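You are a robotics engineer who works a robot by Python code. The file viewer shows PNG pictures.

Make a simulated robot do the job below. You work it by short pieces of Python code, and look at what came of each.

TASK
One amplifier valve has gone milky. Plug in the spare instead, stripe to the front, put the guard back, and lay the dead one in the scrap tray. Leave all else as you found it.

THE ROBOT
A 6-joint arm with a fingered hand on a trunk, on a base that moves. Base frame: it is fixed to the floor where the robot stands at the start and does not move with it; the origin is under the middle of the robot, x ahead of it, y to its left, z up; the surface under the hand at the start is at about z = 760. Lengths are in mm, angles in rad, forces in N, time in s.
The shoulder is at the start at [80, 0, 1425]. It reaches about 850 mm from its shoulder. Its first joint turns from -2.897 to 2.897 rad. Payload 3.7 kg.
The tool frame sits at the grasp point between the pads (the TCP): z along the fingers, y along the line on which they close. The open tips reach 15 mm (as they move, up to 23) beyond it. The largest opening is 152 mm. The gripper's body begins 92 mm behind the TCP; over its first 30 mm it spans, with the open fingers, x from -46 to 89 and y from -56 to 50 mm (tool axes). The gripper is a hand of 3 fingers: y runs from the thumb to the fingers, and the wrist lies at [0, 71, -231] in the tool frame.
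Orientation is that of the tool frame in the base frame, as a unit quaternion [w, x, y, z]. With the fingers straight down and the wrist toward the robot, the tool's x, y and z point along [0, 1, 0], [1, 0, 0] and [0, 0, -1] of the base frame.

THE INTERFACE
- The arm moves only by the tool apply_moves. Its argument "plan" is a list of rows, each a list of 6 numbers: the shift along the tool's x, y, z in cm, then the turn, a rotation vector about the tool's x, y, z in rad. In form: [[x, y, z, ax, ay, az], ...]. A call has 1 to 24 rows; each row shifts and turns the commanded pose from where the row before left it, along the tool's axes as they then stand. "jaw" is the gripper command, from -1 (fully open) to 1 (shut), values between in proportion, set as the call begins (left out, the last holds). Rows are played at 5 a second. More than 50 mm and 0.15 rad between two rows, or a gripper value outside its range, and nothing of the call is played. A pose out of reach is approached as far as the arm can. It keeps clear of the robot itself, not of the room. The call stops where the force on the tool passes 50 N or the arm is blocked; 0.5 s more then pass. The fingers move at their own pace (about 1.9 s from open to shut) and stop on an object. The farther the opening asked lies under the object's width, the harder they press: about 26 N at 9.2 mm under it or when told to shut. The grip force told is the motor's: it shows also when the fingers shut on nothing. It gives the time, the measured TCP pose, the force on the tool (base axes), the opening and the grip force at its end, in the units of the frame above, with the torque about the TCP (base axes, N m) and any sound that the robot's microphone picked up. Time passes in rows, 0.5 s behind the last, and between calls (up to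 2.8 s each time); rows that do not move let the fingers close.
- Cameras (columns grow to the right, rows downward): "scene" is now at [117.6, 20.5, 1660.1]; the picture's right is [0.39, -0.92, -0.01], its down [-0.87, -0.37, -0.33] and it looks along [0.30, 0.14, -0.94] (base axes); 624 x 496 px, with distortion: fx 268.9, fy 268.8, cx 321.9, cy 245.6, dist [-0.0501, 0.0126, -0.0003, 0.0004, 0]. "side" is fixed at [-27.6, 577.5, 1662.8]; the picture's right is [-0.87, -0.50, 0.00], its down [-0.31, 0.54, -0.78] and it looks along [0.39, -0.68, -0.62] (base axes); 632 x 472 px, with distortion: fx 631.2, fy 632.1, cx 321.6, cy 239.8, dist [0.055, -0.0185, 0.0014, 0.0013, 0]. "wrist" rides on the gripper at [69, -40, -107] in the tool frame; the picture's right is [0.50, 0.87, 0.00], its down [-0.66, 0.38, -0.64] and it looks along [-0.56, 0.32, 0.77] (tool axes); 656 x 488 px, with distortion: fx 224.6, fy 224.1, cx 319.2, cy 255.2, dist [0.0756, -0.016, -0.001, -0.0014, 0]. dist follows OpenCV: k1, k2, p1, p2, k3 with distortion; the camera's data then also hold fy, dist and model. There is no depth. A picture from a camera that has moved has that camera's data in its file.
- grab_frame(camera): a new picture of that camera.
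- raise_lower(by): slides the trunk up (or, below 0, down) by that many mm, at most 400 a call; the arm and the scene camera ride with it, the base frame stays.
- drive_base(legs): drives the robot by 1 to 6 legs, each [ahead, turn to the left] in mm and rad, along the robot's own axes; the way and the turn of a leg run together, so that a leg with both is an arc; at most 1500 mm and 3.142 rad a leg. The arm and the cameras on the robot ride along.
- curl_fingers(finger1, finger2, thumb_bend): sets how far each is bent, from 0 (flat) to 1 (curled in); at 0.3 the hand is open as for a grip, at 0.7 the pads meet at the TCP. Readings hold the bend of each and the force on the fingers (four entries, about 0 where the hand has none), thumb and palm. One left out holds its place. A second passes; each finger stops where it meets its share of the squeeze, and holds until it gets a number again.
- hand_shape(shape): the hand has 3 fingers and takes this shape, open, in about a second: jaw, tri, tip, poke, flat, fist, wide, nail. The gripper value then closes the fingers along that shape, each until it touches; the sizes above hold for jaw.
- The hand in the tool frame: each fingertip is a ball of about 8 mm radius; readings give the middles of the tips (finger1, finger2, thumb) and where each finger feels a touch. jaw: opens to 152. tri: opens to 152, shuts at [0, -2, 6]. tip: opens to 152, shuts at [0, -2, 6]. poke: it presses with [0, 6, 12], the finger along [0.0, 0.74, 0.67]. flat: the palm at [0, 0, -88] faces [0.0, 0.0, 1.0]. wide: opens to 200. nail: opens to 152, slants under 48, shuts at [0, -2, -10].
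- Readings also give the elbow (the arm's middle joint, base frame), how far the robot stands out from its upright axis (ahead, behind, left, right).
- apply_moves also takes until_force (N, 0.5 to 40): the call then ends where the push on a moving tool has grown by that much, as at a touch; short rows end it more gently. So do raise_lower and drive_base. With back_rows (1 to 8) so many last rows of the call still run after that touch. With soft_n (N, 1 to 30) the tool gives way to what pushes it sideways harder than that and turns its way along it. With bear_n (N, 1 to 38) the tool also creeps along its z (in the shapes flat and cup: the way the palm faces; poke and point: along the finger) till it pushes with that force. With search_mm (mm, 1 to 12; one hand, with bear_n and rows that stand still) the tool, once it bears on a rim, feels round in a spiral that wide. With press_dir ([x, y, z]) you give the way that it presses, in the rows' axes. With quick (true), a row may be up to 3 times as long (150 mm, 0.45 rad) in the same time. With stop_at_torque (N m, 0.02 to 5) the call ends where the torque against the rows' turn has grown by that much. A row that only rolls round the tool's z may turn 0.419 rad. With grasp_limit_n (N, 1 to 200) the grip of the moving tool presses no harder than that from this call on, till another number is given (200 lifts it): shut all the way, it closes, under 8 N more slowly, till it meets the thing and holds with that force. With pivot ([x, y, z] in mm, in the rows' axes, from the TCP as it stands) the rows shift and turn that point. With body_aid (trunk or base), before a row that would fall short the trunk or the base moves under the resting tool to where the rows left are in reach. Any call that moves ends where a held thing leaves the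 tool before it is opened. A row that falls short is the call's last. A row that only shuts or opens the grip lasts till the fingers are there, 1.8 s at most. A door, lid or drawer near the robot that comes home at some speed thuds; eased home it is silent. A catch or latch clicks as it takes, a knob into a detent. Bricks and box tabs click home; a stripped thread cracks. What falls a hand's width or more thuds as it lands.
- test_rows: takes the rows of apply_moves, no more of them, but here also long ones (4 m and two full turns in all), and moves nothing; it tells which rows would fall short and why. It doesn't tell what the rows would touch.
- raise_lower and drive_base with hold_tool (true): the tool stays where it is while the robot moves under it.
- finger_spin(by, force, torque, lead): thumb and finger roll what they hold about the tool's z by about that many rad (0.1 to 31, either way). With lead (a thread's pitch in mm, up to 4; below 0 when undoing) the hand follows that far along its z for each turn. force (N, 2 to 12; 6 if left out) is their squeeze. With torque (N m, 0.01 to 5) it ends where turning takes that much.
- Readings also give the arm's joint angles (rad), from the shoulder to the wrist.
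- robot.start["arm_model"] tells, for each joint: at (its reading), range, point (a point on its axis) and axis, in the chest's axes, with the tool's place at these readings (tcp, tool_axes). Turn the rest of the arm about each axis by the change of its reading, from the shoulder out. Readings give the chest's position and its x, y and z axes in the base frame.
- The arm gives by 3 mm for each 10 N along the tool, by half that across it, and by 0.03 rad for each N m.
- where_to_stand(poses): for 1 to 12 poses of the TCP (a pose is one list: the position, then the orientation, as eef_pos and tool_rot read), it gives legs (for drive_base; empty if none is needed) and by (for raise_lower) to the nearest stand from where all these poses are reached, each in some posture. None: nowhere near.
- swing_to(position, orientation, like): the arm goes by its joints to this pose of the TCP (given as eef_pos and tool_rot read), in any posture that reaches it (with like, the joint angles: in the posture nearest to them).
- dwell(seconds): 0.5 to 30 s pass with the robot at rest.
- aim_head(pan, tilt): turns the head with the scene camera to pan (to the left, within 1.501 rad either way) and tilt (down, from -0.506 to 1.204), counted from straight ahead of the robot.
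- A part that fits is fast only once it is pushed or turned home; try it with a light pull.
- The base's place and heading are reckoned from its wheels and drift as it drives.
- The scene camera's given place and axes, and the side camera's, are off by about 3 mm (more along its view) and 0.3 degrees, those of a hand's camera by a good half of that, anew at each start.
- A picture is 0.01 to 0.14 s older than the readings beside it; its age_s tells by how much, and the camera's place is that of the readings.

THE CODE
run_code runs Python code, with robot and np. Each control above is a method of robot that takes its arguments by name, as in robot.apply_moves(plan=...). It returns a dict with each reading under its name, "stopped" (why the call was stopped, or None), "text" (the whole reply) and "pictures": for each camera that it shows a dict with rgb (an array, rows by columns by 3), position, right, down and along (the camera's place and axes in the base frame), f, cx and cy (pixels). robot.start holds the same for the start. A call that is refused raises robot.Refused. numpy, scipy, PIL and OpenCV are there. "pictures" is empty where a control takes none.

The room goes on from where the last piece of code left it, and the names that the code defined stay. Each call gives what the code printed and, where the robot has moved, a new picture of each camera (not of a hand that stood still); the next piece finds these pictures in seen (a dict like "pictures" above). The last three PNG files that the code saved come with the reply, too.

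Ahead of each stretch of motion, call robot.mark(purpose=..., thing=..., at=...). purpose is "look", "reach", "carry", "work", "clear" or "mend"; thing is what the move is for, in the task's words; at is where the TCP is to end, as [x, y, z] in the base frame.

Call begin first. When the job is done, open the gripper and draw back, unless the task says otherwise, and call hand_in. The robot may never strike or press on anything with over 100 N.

Request:
begin()

```text
The code runs in /workdir/runs/start0.
time: 0.0
eef_pos: [559.8, -327.3, 1084.4]
tool_rot: [0.036, 0.708, 0.705, 0.009]
contact_force: [0.8, -0.3, 0.0]
torque: [-0.02, -0.04, 0.01]
width: 151.9
grip_force: 0.2
shape: jaw
bend: [0.3, 0.3, 0.3]
finger forces: [0.1, 0.0, 0.0, 0.1, 0.1, 0.0]
fingertips: [[72.7, 41.7, 5.8], [-73.3, 42.3, 6.5], [0.1, -84.1, 5.8]]
joint angles: [0.56, 1.393, 0.0, 0.044, -0.36, -1.934, -0.586]
elbow: [371.3, -183.6, 1397.7]
trunk travel left (down, up): [-785.0, 55.0]
robot x, y, heading: [1.9, -1.2, -0.005]
stands out: [676.0, 267.0, 304.0, 412.0]
chest position: [32.5, -1.7, 1429.0]
chest axes: [[0.9998, 0.0, -0.0223], [0.0, 1.0, 0.0006], [0.0223, -0.0006, 0.9998]]
head pan, tilt: [0.405, 1.213]
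at 0 s; pictures: scene, wrist, side
```

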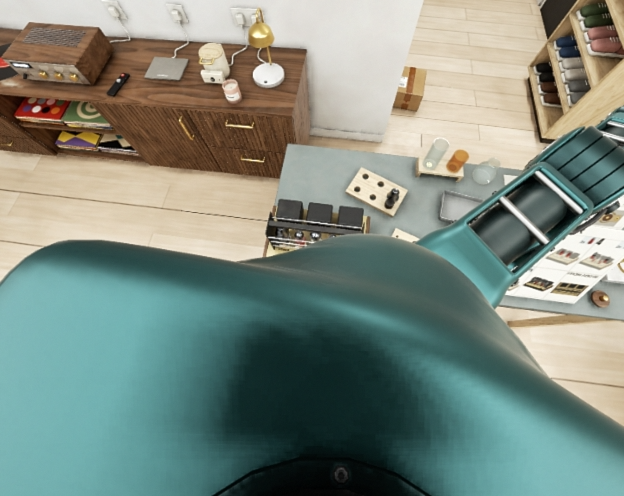

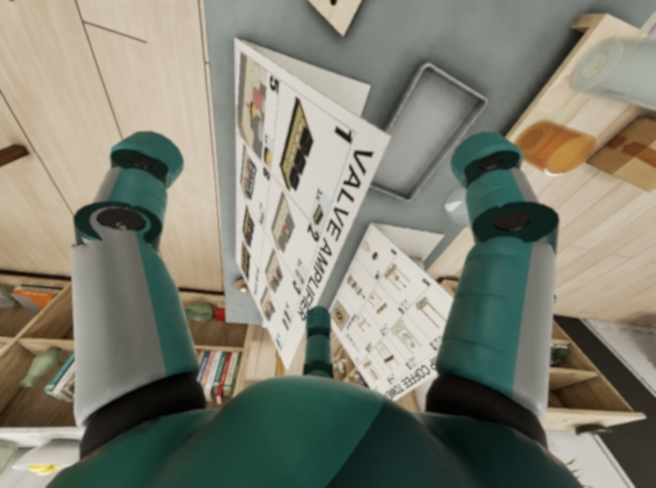

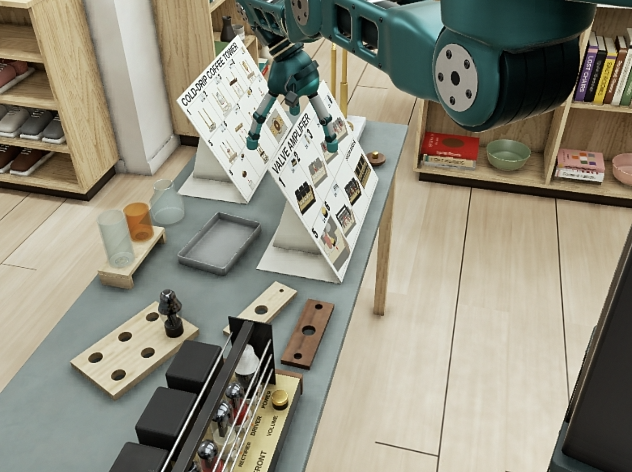

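```python
import cv2, numpy as np, json
from PIL import Image
print(robot.start.keys())
P=robot.start['pictures']
for k,v in P.items():
    print(k,{a:(b if a!='rgb' else b.shape) for a,b in v.items()})
print(robot.start['arm_model'])
def crop(pic,box,s,name):
    im=Image.fromarray(pic['rgb']).crop(box)
    im=im.resize((im.width*s,im.height*s),Image.LANCZOS); im.save(name)
crop(P['side'],(60,250,360,472),4,'a.png')
crop(P['side'],(230,70,410,300),5,'b.png')
crop(P['wrist'],(200,20,420,390),4,'c.png')
```

```text
dict_keys(['stopped', 'text', 'time', 'eef_pos', 'tool_rot', 'contact_force', 'torque', 'width', 'grip_force', 'shape', 'bend', 'finger forces', 'fingertips', 'joint angles', 'elbow', 'trunk travel left (down, up)', 'robot x, y, heading', 'stands out', 'chest position', 'chest axes', 'head pan, tilt', 'pictures', 'arm_model'])
scene {'position': array([ 117.6,   20.5, 1660.1]), 'right': array([ 0.3932, -0.9194, -0.0094]), 'down': array([-0.8688, -0.3682, -0.331 ]), 'along': array([ 0.3009,  0.1383, -0.9436]), 'f': 268.9, 'cx': 321.9, 'cy': 245.6, 'fy': 268.8, 'dist': array([-0.0501,  0.0126, -0.0003,  0.0004,  0.    ]), 'model': 'radial', 'age_s': 0.044, 'rgb': (496, 624, 3)}
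wrist {'position': array([ 513.3, -253.9, 1187. ]), 'right': array([0.8658, 0.499 , 0.0361]), 'down': array([ 0.3388, -0.6381,  0.6914]), 'along': array([ 0.368 , -0.5864, -0.7215]), 'f': 224.6, 'cx': 319.2, 'cy': 255.2, 'fy': 224.1, 'dist': array([ 0.0756, -0.016 , -0.001 , -0.0014,  0.    ]), 'model': 'radial', 'age_s': 0.018, 'rgb': (488, 656, 3)}
side {'position': array([ -27.6,  577.5, 1662.8]), 'right': array([-0.8661, -0.4998,  0.    ]), 'down': array([-0.3103,  0.5377, -0.784 ]), 'along': array([ 0.3918, -0.6791, -0.6208]), 'f': 631.2, 'cx': 321.6, 'cy': 239.8, 'fy': 632.1, 'dist': array([ 0.055 , -0.0185,  0.0014,  0.0013,  0.    ]), 'model': 'radial', 'age_s': 0.071, 'rgb': (472, 632, 3)}
{'at': [0.56095, 1.39225, 0.0, 0.04276, -0.36006, -1.93417, -0.58556], 'range': [[-2.86234, 2.86234], [-1.15192, 2.16421], [0.0, 0.0], [0.03491, 2.56563], [-2.86234, 2.86234], [-2.00713, 0.95993], [-3.00197, 3.00197]], 'point': [[46.0, 1.0, 95.8], [48.2, 0.9, -2.5], [133.9, -52.7, -18.7], [338.4, -181.1, -22.0], [405.7, -222.7, -66.5], [555.5, -316.6, -87.2], [516.6, -318.6, -145.4]], 'axis': [[0.0223, -0.0006, -0.9998], [-0.5319, -0.8467, -0.0113], [0.0, 0.0, 0.0], [-0.5319, -0.8467, -0.0113], [0.8418, -0.5272, -0.1162], [-0.4652, -0.8176, 0.3394], [-0.5552, -0.0291, -0.8312]], 'slides': [False, False, False, False, False, False, False], 'tcp': [510.4, -325.6, -324.0], 'tool_axes': [[0.0066, 0.9992, -0.0394], [0.994, -0.0022, 0.1095], [0.1093, -0.0399, -0.9932]]}
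at 0 s; pictures: a.png, b.png, c.png
```

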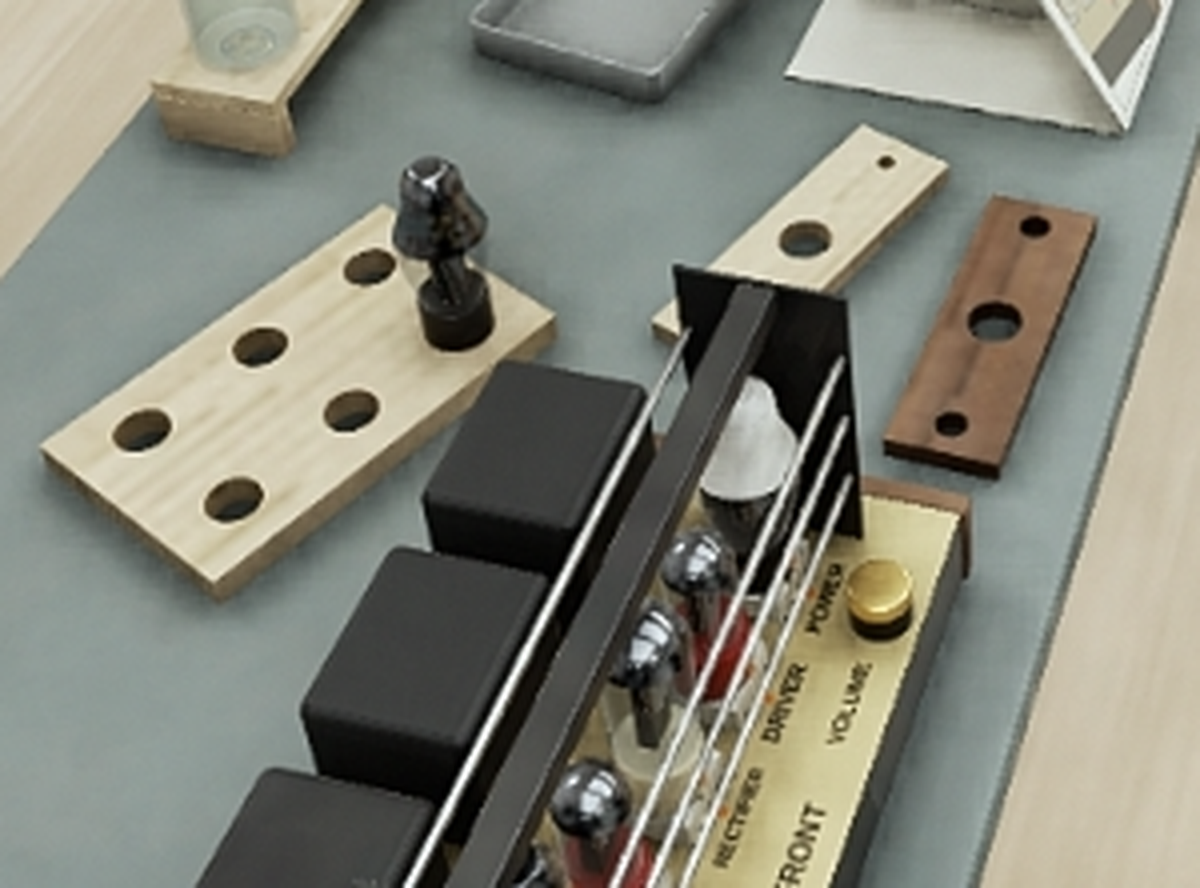

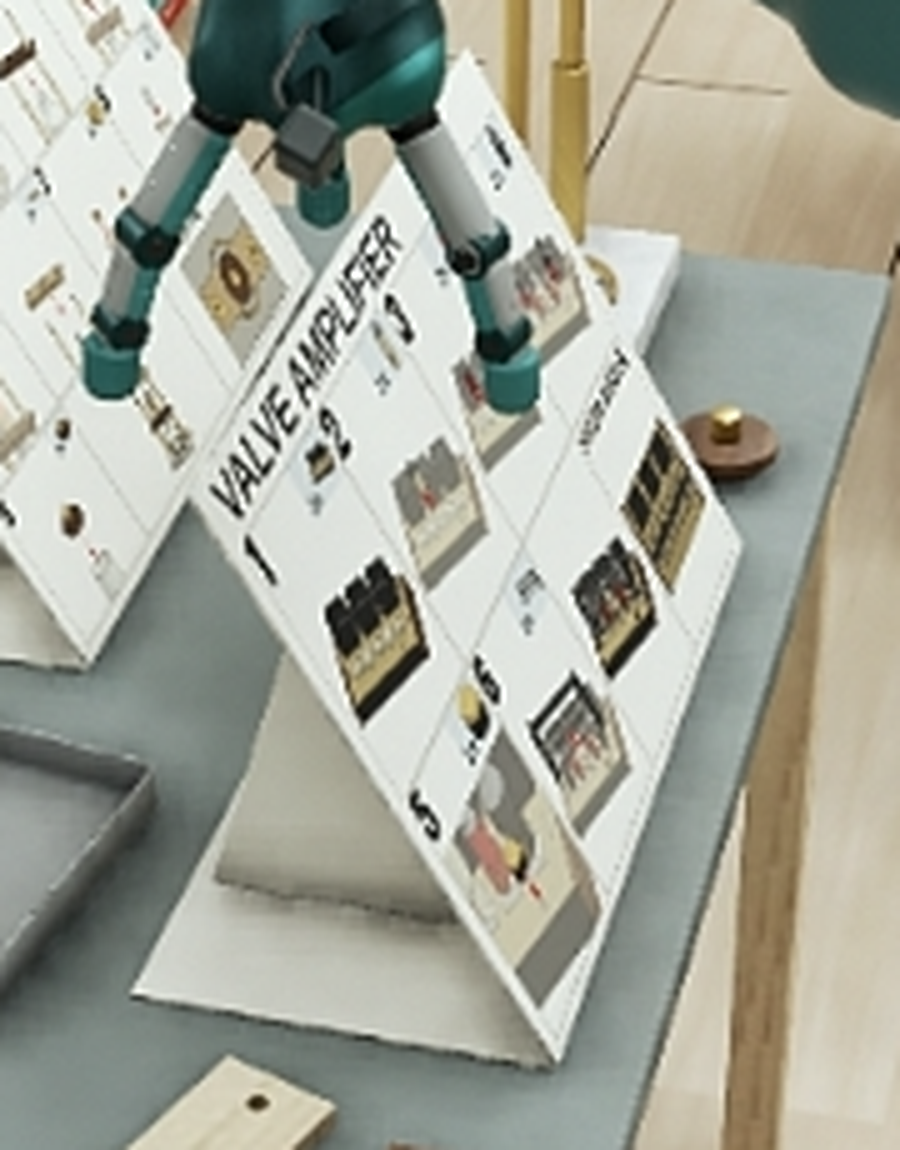

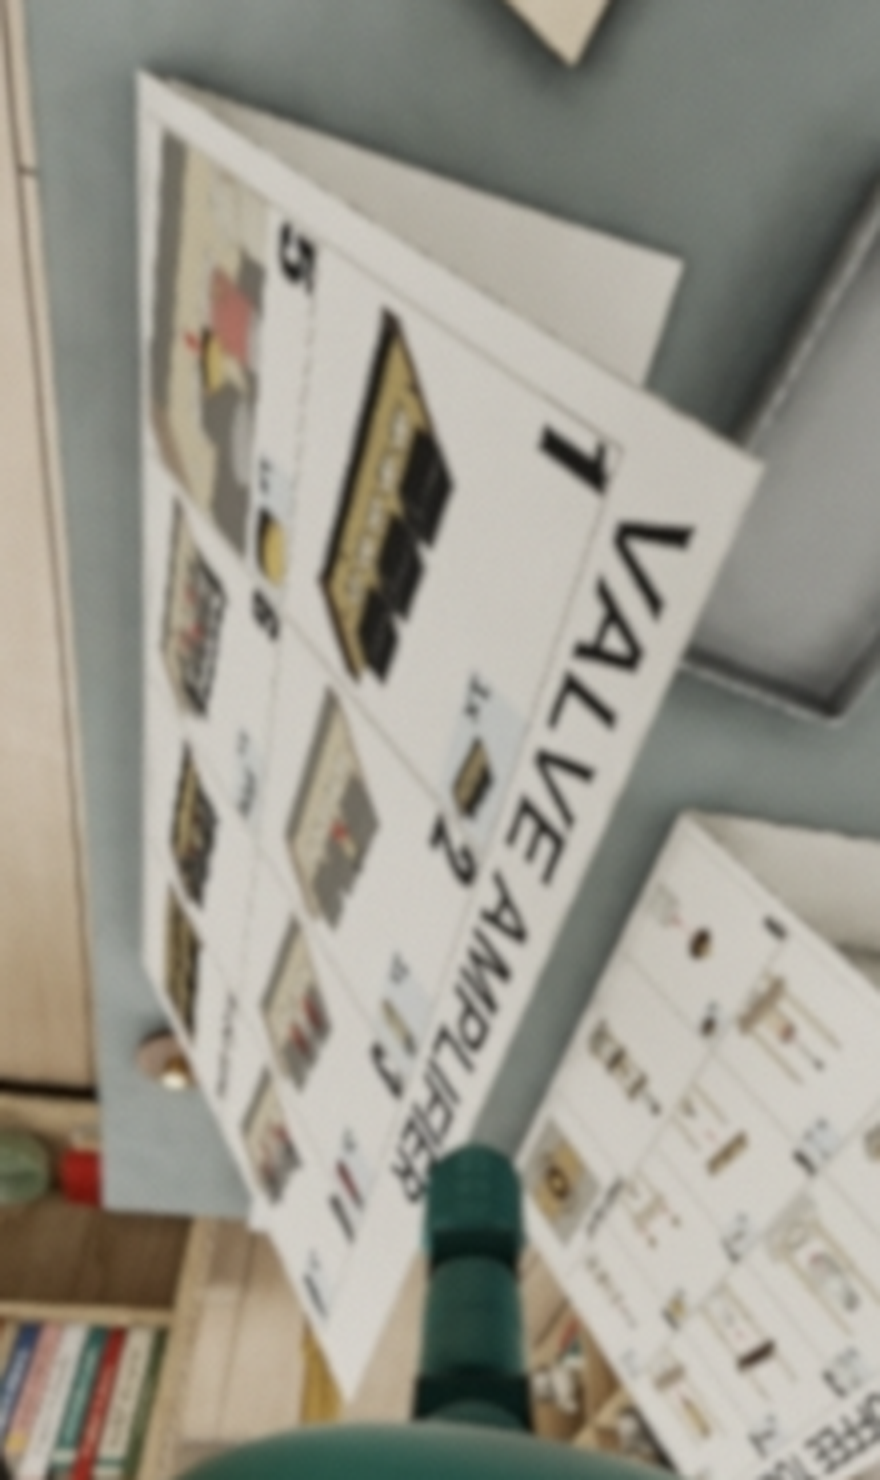

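```python
from scipy.spatial.transform import Rotation as Rot
def K(p): return np.array([[p['f'],0,p['cx']],[0,p.get('fy',p['f']),p['cy']],[0,0,1.]])
def Rc(p): return np.array([p['right'],p['down'],p['along']])
def ray(p,u,v):
    x=cv2.undistortPointsIter(np.array([[[u,v]]],float),K(p),np.array(p['dist'],float),None,None,(cv2.TERM_CRITERIA_COUNT|cv2.TERM_CRITERIA_EPS,100,1e-9))[0,0]
    d=Rc(p).T@np.array([x[0],x[1],1.]); return np.array(p['position'],float),d/np.linalg.norm(d)
def onz(p,u,v,z):
    o,d=ray(p,u,v); return o+d*(z-o[2])/d[2]
def proj(p,X):
    X=np.atleast_2d(np.array(X,float)); c=(Rc(p)@(X-p['position']).T).T
    return cv2.projectPoints(c,np.zeros(3),np.zeros(3),K(p),np.array(p['dist'],float))[0][:,0]
def tri(*obs):
    A=np.zeros((3,3));b=np.zeros(3);rs=[]
    for p,u,v in obs:
        o,d=ray(p,u,v);M=np.eye(3)-np.outer(d,d);A+=M;b+=M@o;rs.append((o,M))
    X=np.linalg.solve(A,b)
    return X,[float(np.linalg.norm(M@(X-o))) for o,M in rs]
def crop(pic,box,s,name,grid=True,pts=None,gamma=None):
    from PIL import ImageDraw
    a=pic['rgb']
    if gamma: a=(255*(a/255.)**gamma).astype(np.uint8)
    im=Image.fromarray(a).crop(box)
    im=im.resize((im.width*s,im.height*s),Image.BICUBIC)
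    d=ImageDraw.Draw(im)
    if grid:
        st=10 if s>=6 else 20
        for u in range((box[0]//st+1)*st,box[2],st):
            x=(u-box[0]+.5)*s; d.line([(x,0),(x,8)],fill=(255,0,0)); d.text((x+2,8),str(u),fill=(255,0,0))
        for v in range((box[1]//st+1)*st,box[3],st):
            y=(v-box[1]+.5)*s; d.line([(0,y),(8,y)],fill=(255,0,0)); d.text((10,y-5),str(v),fill=(255,0,0))
    if pts is not None:
        for u,v in pts:
            x=(u-box[0]+.5)*s;y=(v-box[1]+.5)*s; d.ellipse([x-2,y-2,x+2,y+2],fill=(0,255,0))
    im.save(name)
P0=P
crop(P['scene'],(250,130,510,270),5,'a.png')
crop(P['side'],(140,275,320,472),6,'b.png',gamma=0.7)
for n,(u,v) in dict(spare=(174,335),rackc=(70,363),tray=(220,243),ampcorner=(302,375),edge=(320,420)).items(): print(n,onz(P['side'],u,v,760))
```

```text
spare [641.37624131 -11.90056231 760.        ]
rackc [760.84843439 135.50259908 760.        ]
tray [ 737.63386179 -283.79451318  760.        ]
ampcorner [376.30613572 -51.50095661 760.        ]
edge [300.17703034  14.95493874 760.        ]
at 0 s; pictures: a.png, b.png
```

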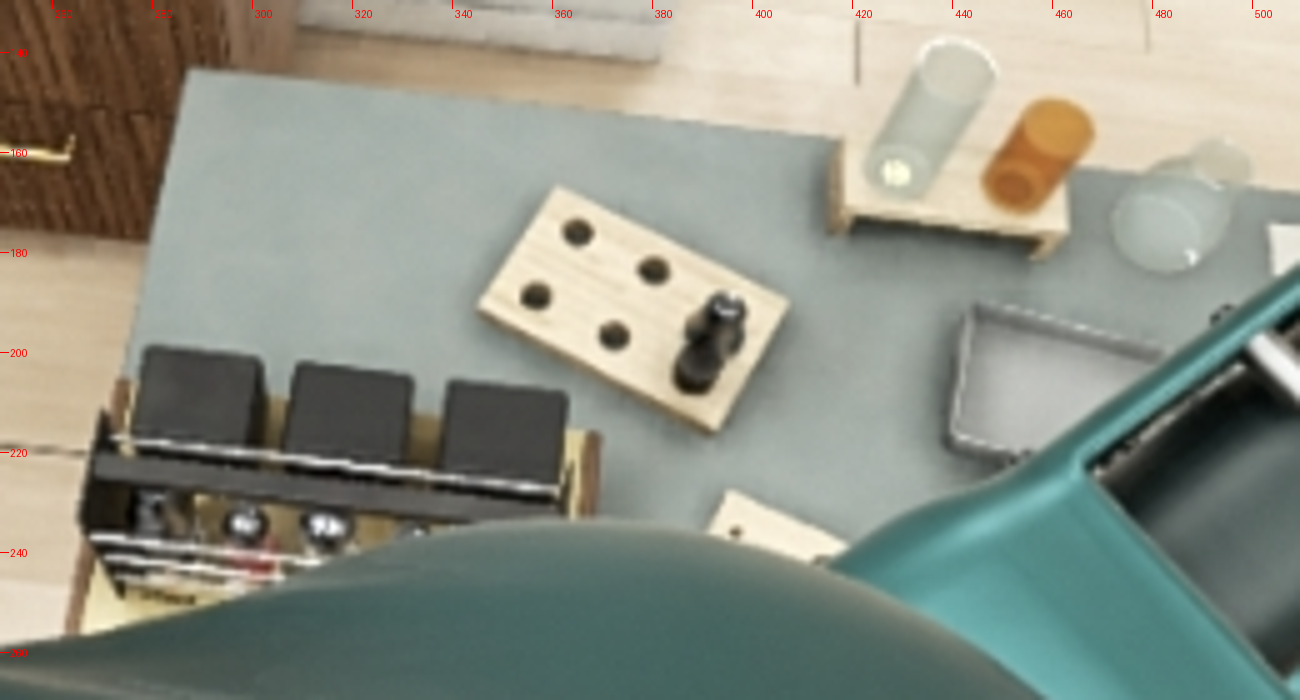

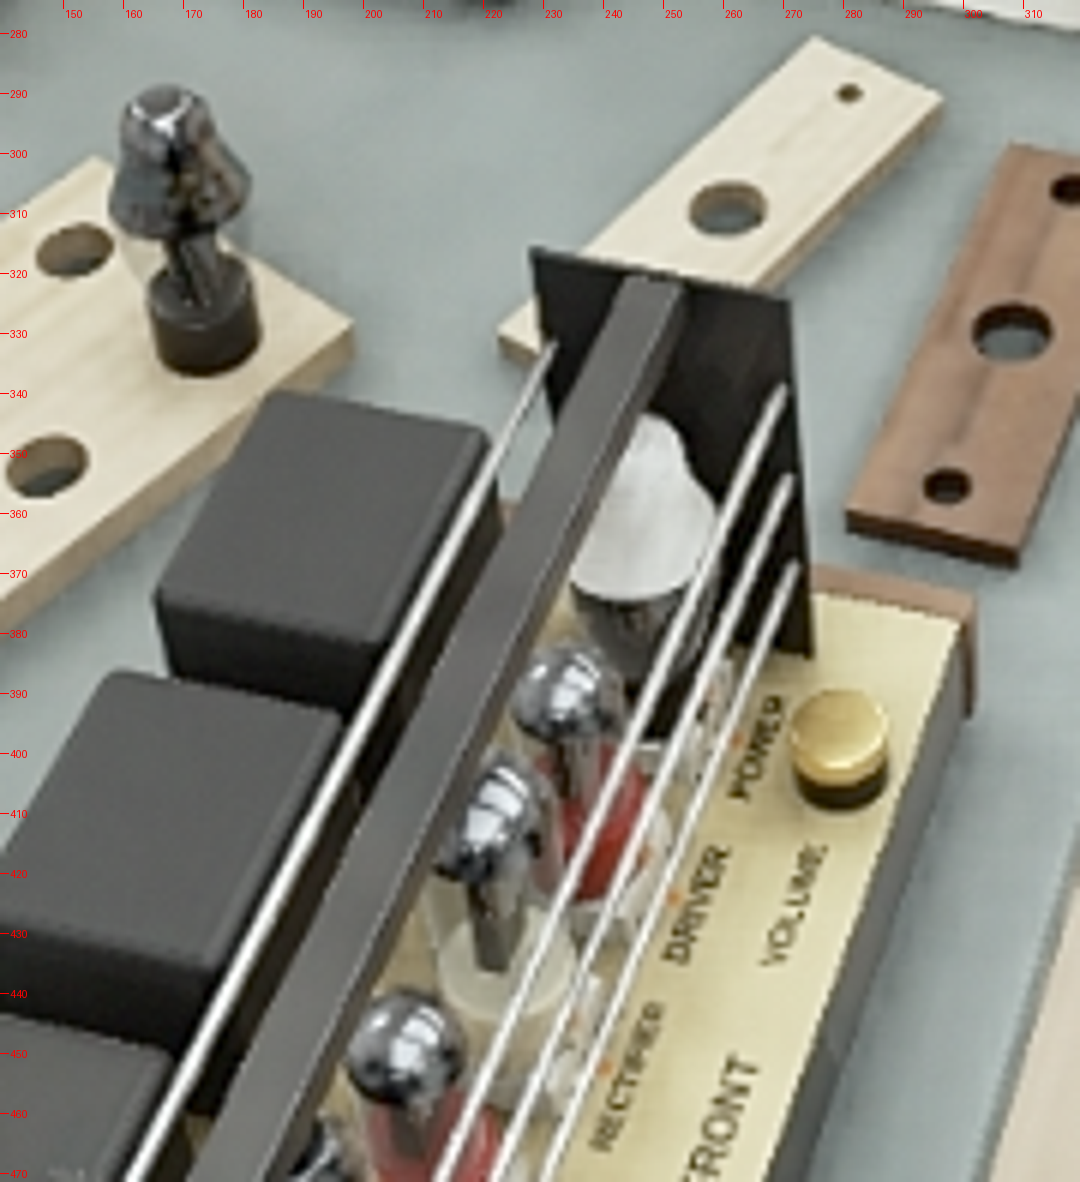

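```python
np.set_printoptions(precision=1,suppress=True)
S,C=P0['side'],P0['scene']
F={
'rack far-left':((361,166.3),(70.3,363)),
'rack far-right':((407.5,190),(155.5,300.5)),
'rack near-right':((392.5,215),(198.3,328)),
'rack near-left':((345,190.5),(113.5,396)),
'hole1':((365,176),(95.3,357.3)),
'hole2':((380.3,183.5),(124.8,336.3)),
'hole3':((356.6,188.7),(118.2,374.7)),
'hole4':((372.3,196.5),(147.5,352)),
'spare top':((394.5,190.5),(166.5,291.5)),
'spare base':((388.3,204.5),(174,330)),
'tr3 back right':((363,208),(184.5,339.5)),
'tr3 back left':((339,205.5),(165,373.5)),
'tr2 back right':((332,204.5),(158,386.5)),
'guard back top R':((364,222.5),(228,315.5)),
'plank corner':((395,227.2),(222.5,329)),
'valve2 top':((298.5,233.5),(207,447)),
'valve3 top':((314.5,233.5),(221,408)),
'tray corner':((444,190.5),(177.5,256)),
'tray corner2':((439,217),(226,269)),
}
for k,(a,b) in F.items():
    X,e=tri((C,*a),(S,*b));print(k,X,np.array(e))
crop(C,(255,190,385,265),10,'a.png',gamma=0.6)
```

```text
rack far-left [760.5 138.4 767.6] [5.2 5.2]
rack far-right [731.8 -60.6 769.4] [2.1 2.1]
rack near-right [606.1 -40.4 773.7] [2.8 2.8]
rack near-left [634.  156.2 771.4] [3.6 3.6]
hole1 [724.6 108.8 771.6] [2.7 2.7]
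hole2 [715.8  43.5 771.2] [3.2 3.2]
hole3 [658.4 118.7 772.7] [2.8 2.8]
hole4 [650.   52.9 772.5] [2.9 2.9]
spare top [638.7 -11.3 877.2] [1.7 1.7]
spare base [641.4 -12.6 774.6] [1.9 1.9]
tr3 back right [536.3  62.8 876. ] [2.3 2.3]
tr3 back left [512.  137.2 881.6] [1.9 1.9]
tr2 back right [507.6 159.9 878. ] [2.6 2.6]
guard back top R [453.6  40.1 953.1] [1.2 1.2]
plank corner [566.  -64.  769.9] [2.4 2.4]
valve2 top [367.8 213.8 893.6] [2.4 2.4]
valve3 top [379.1 164.3 914.9] [2.6 2.6]
tray corner [ 782.5 -189.1  772.8] [2.2 2.2]
tray corner2 [ 657.2 -197.   784.5] [4. 4.]
at 0 s; pictures: a.png
```

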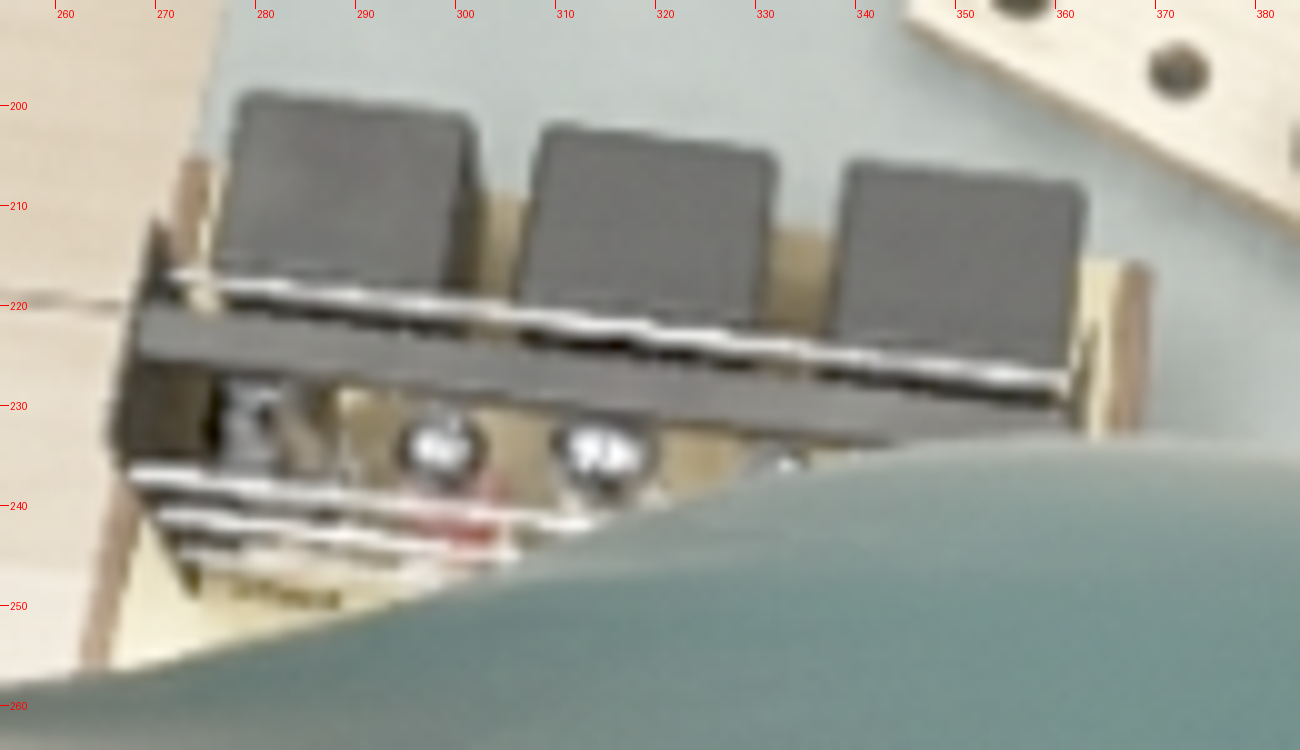

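```python
def ortho(p,z,x0,x1,y0,y1,s=1.5):
    # picture: up = +x, left = +y
    xs=np.arange(x1,x0,-1/s); ys=np.arange(y1,y0,-1/s)
    Y,X=np.meshgrid(ys,xs)
    pts=np.stack([X.ravel(),Y.ravel(),np.full(X.size,z)],1)
    c=(Rc(p)@(pts-p['position']).T).T
    x=c[:,0]/c[:,2];y=c[:,1]/c[:,2];r2=x*x+y*y;k1,k2,p1,p2,_=p['dist']
    f=1+k1*r2+k2*r2*r2
    u=(x*f+2*p1*x*y+p2*(r2+2*x*x))*p['f']+p['cx']; v=(y*f+p1*(r2+2*y*y)+2*p2*x*y)*p['fy']+p['cy']
    bad=(c[:,2]<=0)|(r2>4); u[bad]=-5;v[bad]=-5
    im=cv2.remap(p['rgb'],u.reshape(X.shape).astype(np.float32),v.reshape(X.shape).astype(np.float32),cv2.INTER_CUBIC)
    im=np.ascontiguousarray(im)
    st=100 if s<3 else (20 if s<7 else 10)
    for x in range(int(np.ceil(x0/st)*st),int(x1),st):
        r=int((x1-x)*s); cv2.line(im,(0,r),(12,r),(255,0,0),1); cv2.putText(im,str(x),(14,r+4),0,0.4,(255,0,0))
    for y in range(int(np.ceil(y0/st)*st),int(y1),st):
        c=int((y1-y)*s); cv2.line(im,(c,0),(c,12),(255,0,0),1); cv2.putText(im,str(y),(c-10,24),0,0.4,(255,0,0))
    return im
Image.fromarray(ortho(C,760,200,950,-450,450,1.3)).save('a.png')
Image.fromarray(ortho(S,760,200,950,-450,450,1.3)).save('b.png')
for n,uv in dict(tableBL=(287,143.3),tableL=(275,203),tableB=(416,157)).items(): print(n,onz(C,*uv,760))
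for z in (945,953,960):
  print(z)
  for n,uv in dict(gBL=(270,211.5),gFL=(265.3,233),barL=(268.3,223),barR=(361,233)).items(): print(n,onz(C,*uv,z))
  for n,uv in dict(gBR=(228,315.7),gFR=(271,324.3),barRb=(244,320.7),barRf=(252,322),barb=(171,470),barf=(182,470)).items(): print(n,onz(S,*uv,z))
```

```text
tableBL [760.7 461.8 760. ]
tableL [492.3 382.5 760. ]
tableB [902.2 -48.5 760. ]
945
gBL [384.1 309.1 945. ]
gFL [317.4 290.5 945. ]
barL [348.9 296.8 945. ]
barR [424.5  37.2 945. ]
gBR [457.3  34.5 945. ]
gFR [387.7  16.1 945. ]
barRb [428.9  30.8 945. ]
barRf [416.4  26.9 945. ]
barb [357.6 285.7 945. ]
barf [345.7 279.  945. ]
953
gBL [381.1 305.9 953. ]
gFL [315.2 287.4 953. ]
barL [346.3 293.7 953. ]
barR [421.1  37.1 953. ]
gBR [451.9  40.5 953. ]
gFR [383.1  22.4 953. ]
barRb [423.8  36.9 953. ]
barRf [411.4  33.  953. ]
barb [353.4 289.  953. ]
barf [341.6 282.3 953. ]
960
gBL [378.5 303.  960. ]
gFL [313.2 284.8 960. ]
barL [344. 291. 960.]
barR [418.1  36.9 960. ]
gBR [447.2  45.8 960. ]
gFR [379.1  27.9 960. ]
barRb [419.4  42.2 960. ]
barRf [407.1  38.4 960. ]
barb [349.6 291.8 960. ]
barf [337.9 285.2 960. ]
at 0 s; pictures: a.png, b.png
```

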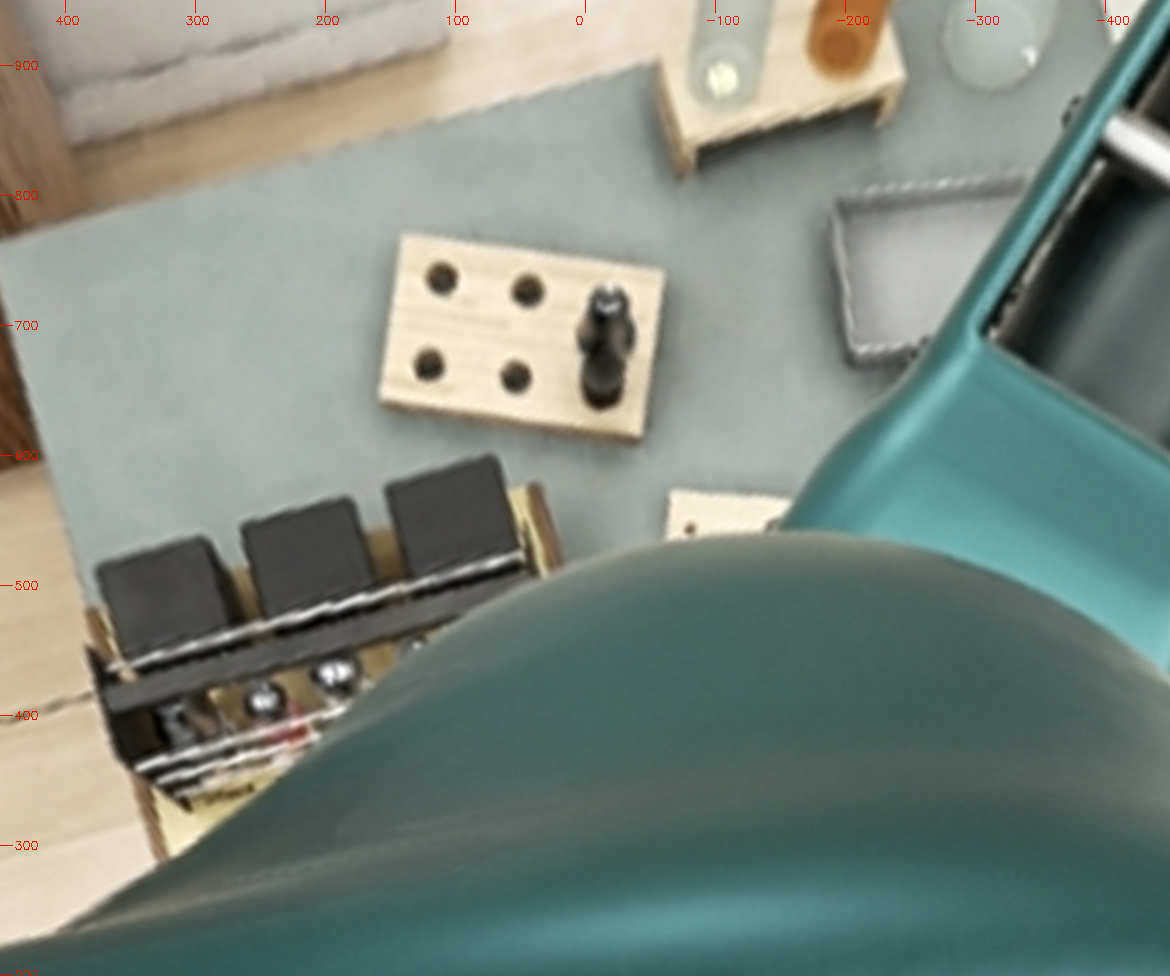

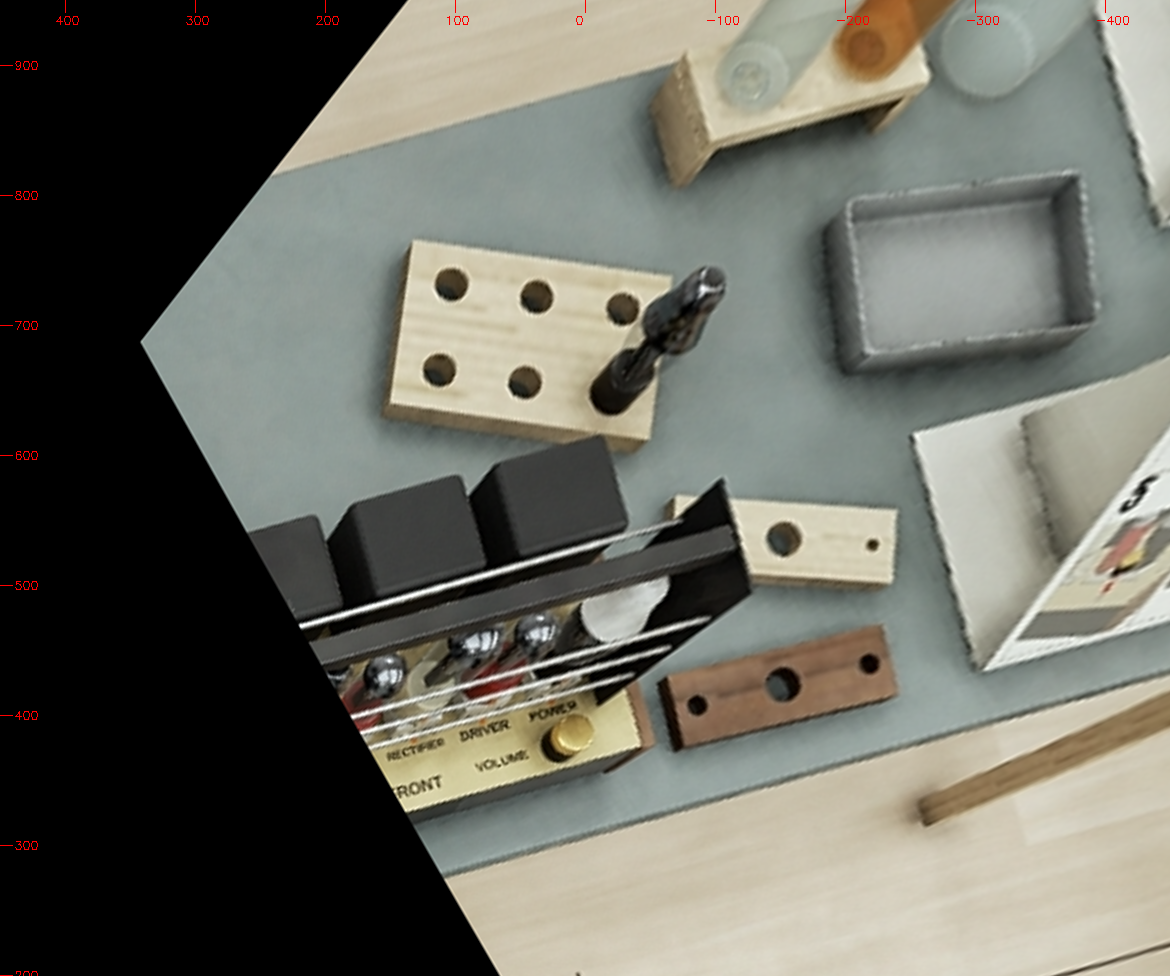

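```python
from scipy.optimize import least_squares
AM=robot.start['arm_model']
q0=np.array(AM['at']);rng=np.array(AM['range']);PT=np.array(AM['point']);AX=np.array(AM['axis'])
act=[0,1,3,4,5,6]
CH0=np.array(robot.start['chest position']);CA0=np.array(robot.start['chest axes'])
def fk(q,dz=0,links=False):
    R=np.eye(3);t=np.zeros(3);L=[]
    for i in act:
        L.append(R@PT[i]+t)
        Ri=Rot.from_rotvec(AX[i]/np.linalg.norm(AX[i])*(q[i]-q0[i])).as_matrix()
        t=t+R@(PT[i]-Ri@PT[i]);R=R@Ri
    W=lambda p:CH0+[0,0,dz]+CA0.T@p
    p=W(R@np.array(AM['tcp'])+t);Rt=CA0.T@R@np.array(AM['tool_axes']).T
    return (p,Rt,[W(l) for l in L]) if links else (p,Rt)
def q2R(q): return Rot.from_quat([q[1],q[2],q[3],q[0]]).as_matrix()
def R2q(R): x=Rot.from_matrix(R).as_quat(); return [float(x[3]),float(x[0]),float(x[1]),float(x[2])]
R0=np.array([[0,1,0],[1,0,0],[0,0,-1.]]).T
def Rz(d): return Rot.from_euler('z',d,degrees=True).as_matrix()
def Ryaw(d): return Rz(d)@R0
def ik(p,R,dz,qi,lim=True):
    def f(x):
        q=np.zeros(7);q[act]=x;pp,RR=fk(q,dz)
        return np.r_[pp-p,200*Rot.from_matrix(RR@R.T).as_rotvec()]
    lo,hi=(rng[act,0],rng[act,1]) if lim else (np.array([-9,-9,0.035,-9,-9,-9]),np.full(6,9.))
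    r=least_squares(f,np.clip(np.array(qi)[act],lo+1e-4,hi-1e-4),bounds=(lo,hi),max_nfev=60)
    q=np.zeros(7);q[act]=r.x;return q,np.linalg.norm(r.fun)
print(fk(q0,0,True),q2R(robot.start['tool_rot']))
np.set_printoptions(precision=2,suppress=True,linewidth=160)
def seed(p,yaw):
    az=np.arctan2(p[1],p[0]-80);rel=(np.radians(yaw)-az+np.pi)%(2*np.pi)-np.pi
    return np.array([-az,0.6,0,1.0,-0.7*np.sin(rel),-1.4,-rel])
for name,p,dzs in [('guard',(382,163,947),(0,50,-100)),('dead',(410,68,900),(0,-100,-200)),('rack',(645,20,860),(-100,-200,-300)),('gpark',(649,275,895),(-200,-300))]:
    for dz in dzs:
        ok=[]
        for yaw in range(-164,197,15):
            q,e=ik(np.array(p,float),Ryaw(yaw),dz,seed(p,yaw))
            if e<1: ok.append(yaw)
        print(name,dz,ok)
```

```text
(array([ 535.6, -327.1, 1093.5]), array([[ 0. ,  1. ,  0.1],
       [ 1. , -0. , -0. ],
       [-0. ,  0.1, -1. ]]), [array([  80.6,   -0.8, 1523.8]), array([  80.6,   -0.8, 1425.4]), array([ 370.3, -182.8, 1399.3]), array([ 436.6, -224.4, 1353.3]), array([ 585.9, -318.2, 1329.2]), array([ 545.8, -320.2, 1271.9])]) [[ 0.   1.   0.1]
 [ 1.  -0.  -0. ]
 [-0.   0.1 -1. ]]
guard 0 [-164, -134, -119, -104, -89, -74, 121, 136, 151, 166, 181, 196]
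guard 50 [-164, -134, -119, -104, -89, -74, -59, 121, 136, 151, 166, 181, 196]
guard -100 [-164, -134, -119, -104, 166, 181, 196]
dead 0 [-149, -134, -119, -104, -89, -74, 106, 121, 136, 151, 166, 181]
dead -100 [-149, -134, -119, -104, 121, 136, 151, 166, 181]
dead -200 []
rack -100 [-164, -149, -134, -119, -104, 106, 121, 136, 151, 166, 196]
rack -200 [-164, -149, -134, -119, -104, -89, -74, 76, 91, 106, 121, 136, 151, 166, 196]
rack -300 [-164, -149, -134, -119, -104, -89, -59, 61, 91, 106, 121, 136, 151, 166, 196]
gpark -200 [-164, -134, -119, -104, 151, 166, 181, 196]
gpark -300 [-164, -134, -119, -104, -89, 151, 166, 181, 196]
at 0 s; pictures: none, as the robot has not moved
```

```python
_fk0=fk
def fk(q,dz=0,links=False):
    p,R,L=_fk0(q,dz,True)
    T=CA0.T;o=np.array([0,0,0.])
    p=T@(p-o)+o+[0,0,3];R=T@R;L=[T@(l-o)+o+[0,0,3] for l in L]
    return (p,R,L) if links else (p,R)
print(fk(q0,0,True)[0],fk(q0,0,True)[2][2])
def show(name,p,yaw,dz):
    q,e=ik(np.array(p,float),Ryaw(yaw),dz,seed(p,yaw));print(name,p,yaw,dz,q,round(e,1),'elbow',fk(q,dz,True)[2][2].round())
for dz in (50,0,-50,-100,-150,-200):
    print('---',dz)
    show('guard',(382,163,947),196,dz);show('guardup',(382,163,1085),196,dz)
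    show('gpark',(643,278,895),146,dz);show('dead',(410,68,900),115,dz);show('dead',(410,68,900),130,dz);show('deadup',(410,68,990),130,dz);show('rack',(716,43,860),150,dz);show('spare',(641,-12,860),-110,dz)
```

```text
[ 559.85 -327.76 1084.13] [ 401.47 -183.63 1393.7 ]
--- 50
guard (382, 163, 947) 196 50 [-0.61 -0.12  0.    2.01 -0.24 -1.21 -2.81] 0.0 elbow [ 100.   -5. 1133.]
guardup (382, 163, 1085) 196 50 [-0.62  0.07  0.    2.39 -0.23 -1.77 -2.93] 0.0 elbow [ 154.   33. 1137.]
gpark (643, 278, 895) 146 50 [-0.57  0.9   0.    0.24 -0.85 -0.85 -1.47] 45.4 elbow [ 353.  155. 1287.]
dead (410, 68, 900) 115 50 [-0.45  0.02  0.    1.69 -0.71 -1.67 -1.63] 0.0 elbow [ 143.   16. 1135.]
dead (410, 68, 900) 130 50 [-0.45 -0.04  0.    1.75 -0.68 -1.5  -1.84] 0.0 elbow [ 126.    8. 1134.]
deadup (410, 68, 990) 130 50 [-0.45  0.01  0.    2.05 -0.7  -1.77 -2.06] 0.0 elbow [ 139.   15. 1135.]
rack (716, 43, 860) 150 50 [-0.13  0.84  0.    0.24 -0.87 -0.49 -1.81] 50.2 elbow [ 384.   35. 1268.]
spare (641, -12, 860) -110 50 [ 0.14  0.82  0.    0.24  0.84 -0.97  1.31] 23.3 elbow [ 381.  -40. 1264.]
--- 0
guard (382, 163, 947) 196 0 [-0.61 -0.08  0.    2.17 -0.22 -1.4  -2.85] 0.0 elbow [ 111.    3. 1083.]
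guardup (382, 163, 1085) 196 0 [-0.62  0.21  0.    2.48 -0.25 -1.99 -2.99] 0.0 elbow [ 191.   59. 1098.]
gpark (643, 278, 895) 146 0 [-0.58  0.98  0.    0.24 -0.79 -0.96 -1.57] 26.5 elbow [ 362.  165. 1260.]
dead (410, 68, 900) 115 0 [-0.45  0.03  0.    1.86 -0.73 -1.81 -1.76] 0.0 elbow [ 146.   19. 1085.]
dead (410, 68, 900) 130 0 [-0.45 -0.02  0.    1.92 -0.68 -1.65 -1.96] 0.0 elbow [ 130.   11. 1084.]
deadup (410, 68, 990) 130 0 [-0.45  0.07  0.    2.18 -0.74 -1.92 -2.19] 0.0 elbow [ 159.   24. 1087.]
rack (716, 43, 860) 150 0 [-0.14  0.92  0.    0.24 -0.74 -0.59 -1.96] 27.5 elbow [ 398.   38. 1241.]
spare (641, -12, 860) -110 0 [ 0.15  0.91  0.    0.24  0.79 -1.1   1.41] 2.5 elbow [ 395.  -45. 1237.]
--- -50
guard (382, 163, 947) 196 -50 [-0.61 -0.    0.    2.3  -0.22 -1.6  -2.9 ] 0.0 elbow [ 131.   18. 1034.]
guardup (382, 163, 1085) 196 -50 [-0.64  0.25  0.    2.57 -0.28 -2.01 -3.  ] 30.4 elbow [ 199.   69. 1052.]
gpark (643, 278, 895) 146 -50 [-0.59  1.07  0.    0.24 -0.75 -1.07 -1.66] 11.1 elbow [ 371.  173. 1236.]
dead (410, 68, 900) 115 -50 [-0.45  0.07  0.    2.01 -0.78 -1.95 -1.9 ] 0.0 elbow [ 158.   25. 1037.]
dead (410, 68, 900) 130 -50 [-0.45  0.02  0.    2.07 -0.7  -1.8  -2.09] 0.0 elbow [ 142.   17. 1035.]
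deadup (410, 68, 990) 130 -50 [-0.45  0.13  0.    2.3  -0.78 -2.01 -2.33] 10.9 elbow [ 176.   34. 1041.]
rack (716, 43, 860) 150 -50 [-0.14  1.    0.    0.24 -0.65 -0.71 -2.09] 8.8 elbow [ 411.   42. 1216.]
spare (641, -12, 860) -110 -50 [ 0.15  0.75  0.    0.77  0.7  -1.39  1.68] 0.0 elbow [ 361.  -40. 1144.]
--- -100
guard (382, 163, 947) 196 -100 [-0.61  0.11  0.    2.41 -0.23 -1.82 -2.95] 0.0 elbow [161.  39. 989.]
guardup (382, 163, 1085) 196 -100 [-0.67  0.32  0.    2.57 -0.34 -2.01 -3.  ] 64.6 elbow [ 215.   87. 1012.]
gpark (643, 278, 895) 146 -100 [-0.59  1.09  0.    0.37 -0.7  -1.23 -1.79] 0.0 elbow [ 372.  175. 1193.]
dead (410, 68, 900) 115 -100 [-0.45  0.1   0.    2.15 -0.82 -2.01 -2.03] 14.3 elbow [165.  29. 989.]
dead (410, 68, 900) 130 -100 [-0.45  0.09  0.    2.2  -0.74 -1.95 -2.22] 0.0 elbow [163.  28. 989.]
deadup (410, 68, 990) 130 -100 [-0.48  0.17  0.    2.4  -0.86 -2.01 -2.43] 36.9 elbow [184.  41. 994.]
rack (716, 43, 860) 150 -100 [-0.14  0.94  0.    0.57 -0.51 -0.97 -2.3 ] 0.0 elbow [ 399.   41. 1147.]
spare (641, -12, 860) -110 -100 [ 0.15  0.73  0.    1.    0.68 -1.55  1.81] 0.0 elbow [ 356.  -39. 1090.]
--- -150
guard (382, 163, 947) 196 -150 [-0.61  0.23  0.    2.5  -0.25 -2.01 -3.  ] 4.8 elbow [194.  63. 950.]
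guardup (382, 163, 1085) 196 -150 [-0.71  0.41  0.    2.57 -0.43 -2.01 -3.  ] 97.6 elbow [230. 108. 975.]
gpark (643, 278, 895) 146 -150 [-0.59  1.03  0.    0.69 -0.66 -1.43 -1.96] 0.0 elbow [ 365.  171. 1126.]
dead (410, 68, 900) 115 -150 [-0.45  0.12  0.    2.28 -0.87 -2.01 -2.15] 39.0 elbow [169.  31. 940.]
dead (410, 68, 900) 130 -150 [-0.45  0.14  0.    2.31 -0.79 -2.01 -2.35] 15.7 elbow [177.  35. 942.]
deadup (410, 68, 990) 130 -150 [-0.54  0.24  0.    2.47 -1.01 -2.01 -2.56] 60.6 elbow [200.  58. 951.]
rack (716, 43, 860) 150 -150 [-0.14  0.91  0.    0.82 -0.45 -1.17 -2.41] 0.0 elbow [ 393.   40. 1089.]
spare (641, -12, 860) -110 -150 [ 0.15  0.75  0.    1.15  0.69 -1.68  1.92] 0.0 elbow [ 360.  -40. 1045.]
--- -200
guard (382, 163, 947) 196 -200 [-0.63  0.27  0.    2.57 -0.28 -2.01 -3.  ] 37.8 elbow [201.  72. 905.]
guardup (382, 163, 1085) 196 -200 [-0.75  0.51  0.    2.57 -0.52 -2.01 -3.  ] 128.2 elbow [246. 133. 942.]
gpark (643, 278, 895) 146 -200 [-0.59  1.06  0.    0.82 -0.65 -1.55 -2.05] 0.0 elbow [ 367.  173. 1085.]
dead (410, 68, 900) 115 -200 [-0.49  0.16  0.    2.38 -0.98 -2.01 -2.27] 62.2 elbow [180.  41. 894.]
dead (410, 68, 900) 130 -200 [-0.48  0.18  0.    2.41 -0.88 -2.01 -2.46] 41.4 elbow [187.  44. 895.]
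deadup (410, 68, 990) 130 -200 [-0.66  0.39  0.    2.49 -1.27 -2.01 -2.77] 78.1 elbow [229.  97. 921.]
rack (716, 43, 860) 150 -200 [-0.14  0.94  0.    0.96 -0.43 -1.31 -2.48] 0.0 elbow [ 397.   41. 1047.]
spare (641, -12, 860) -110 -200 [ 0.15  0.8   0.    1.25  0.71 -1.79  2.02] 0.0 elbow [ 369.  -41. 1007.]
at 0 s; pictures: none, as the robot has not moved
```

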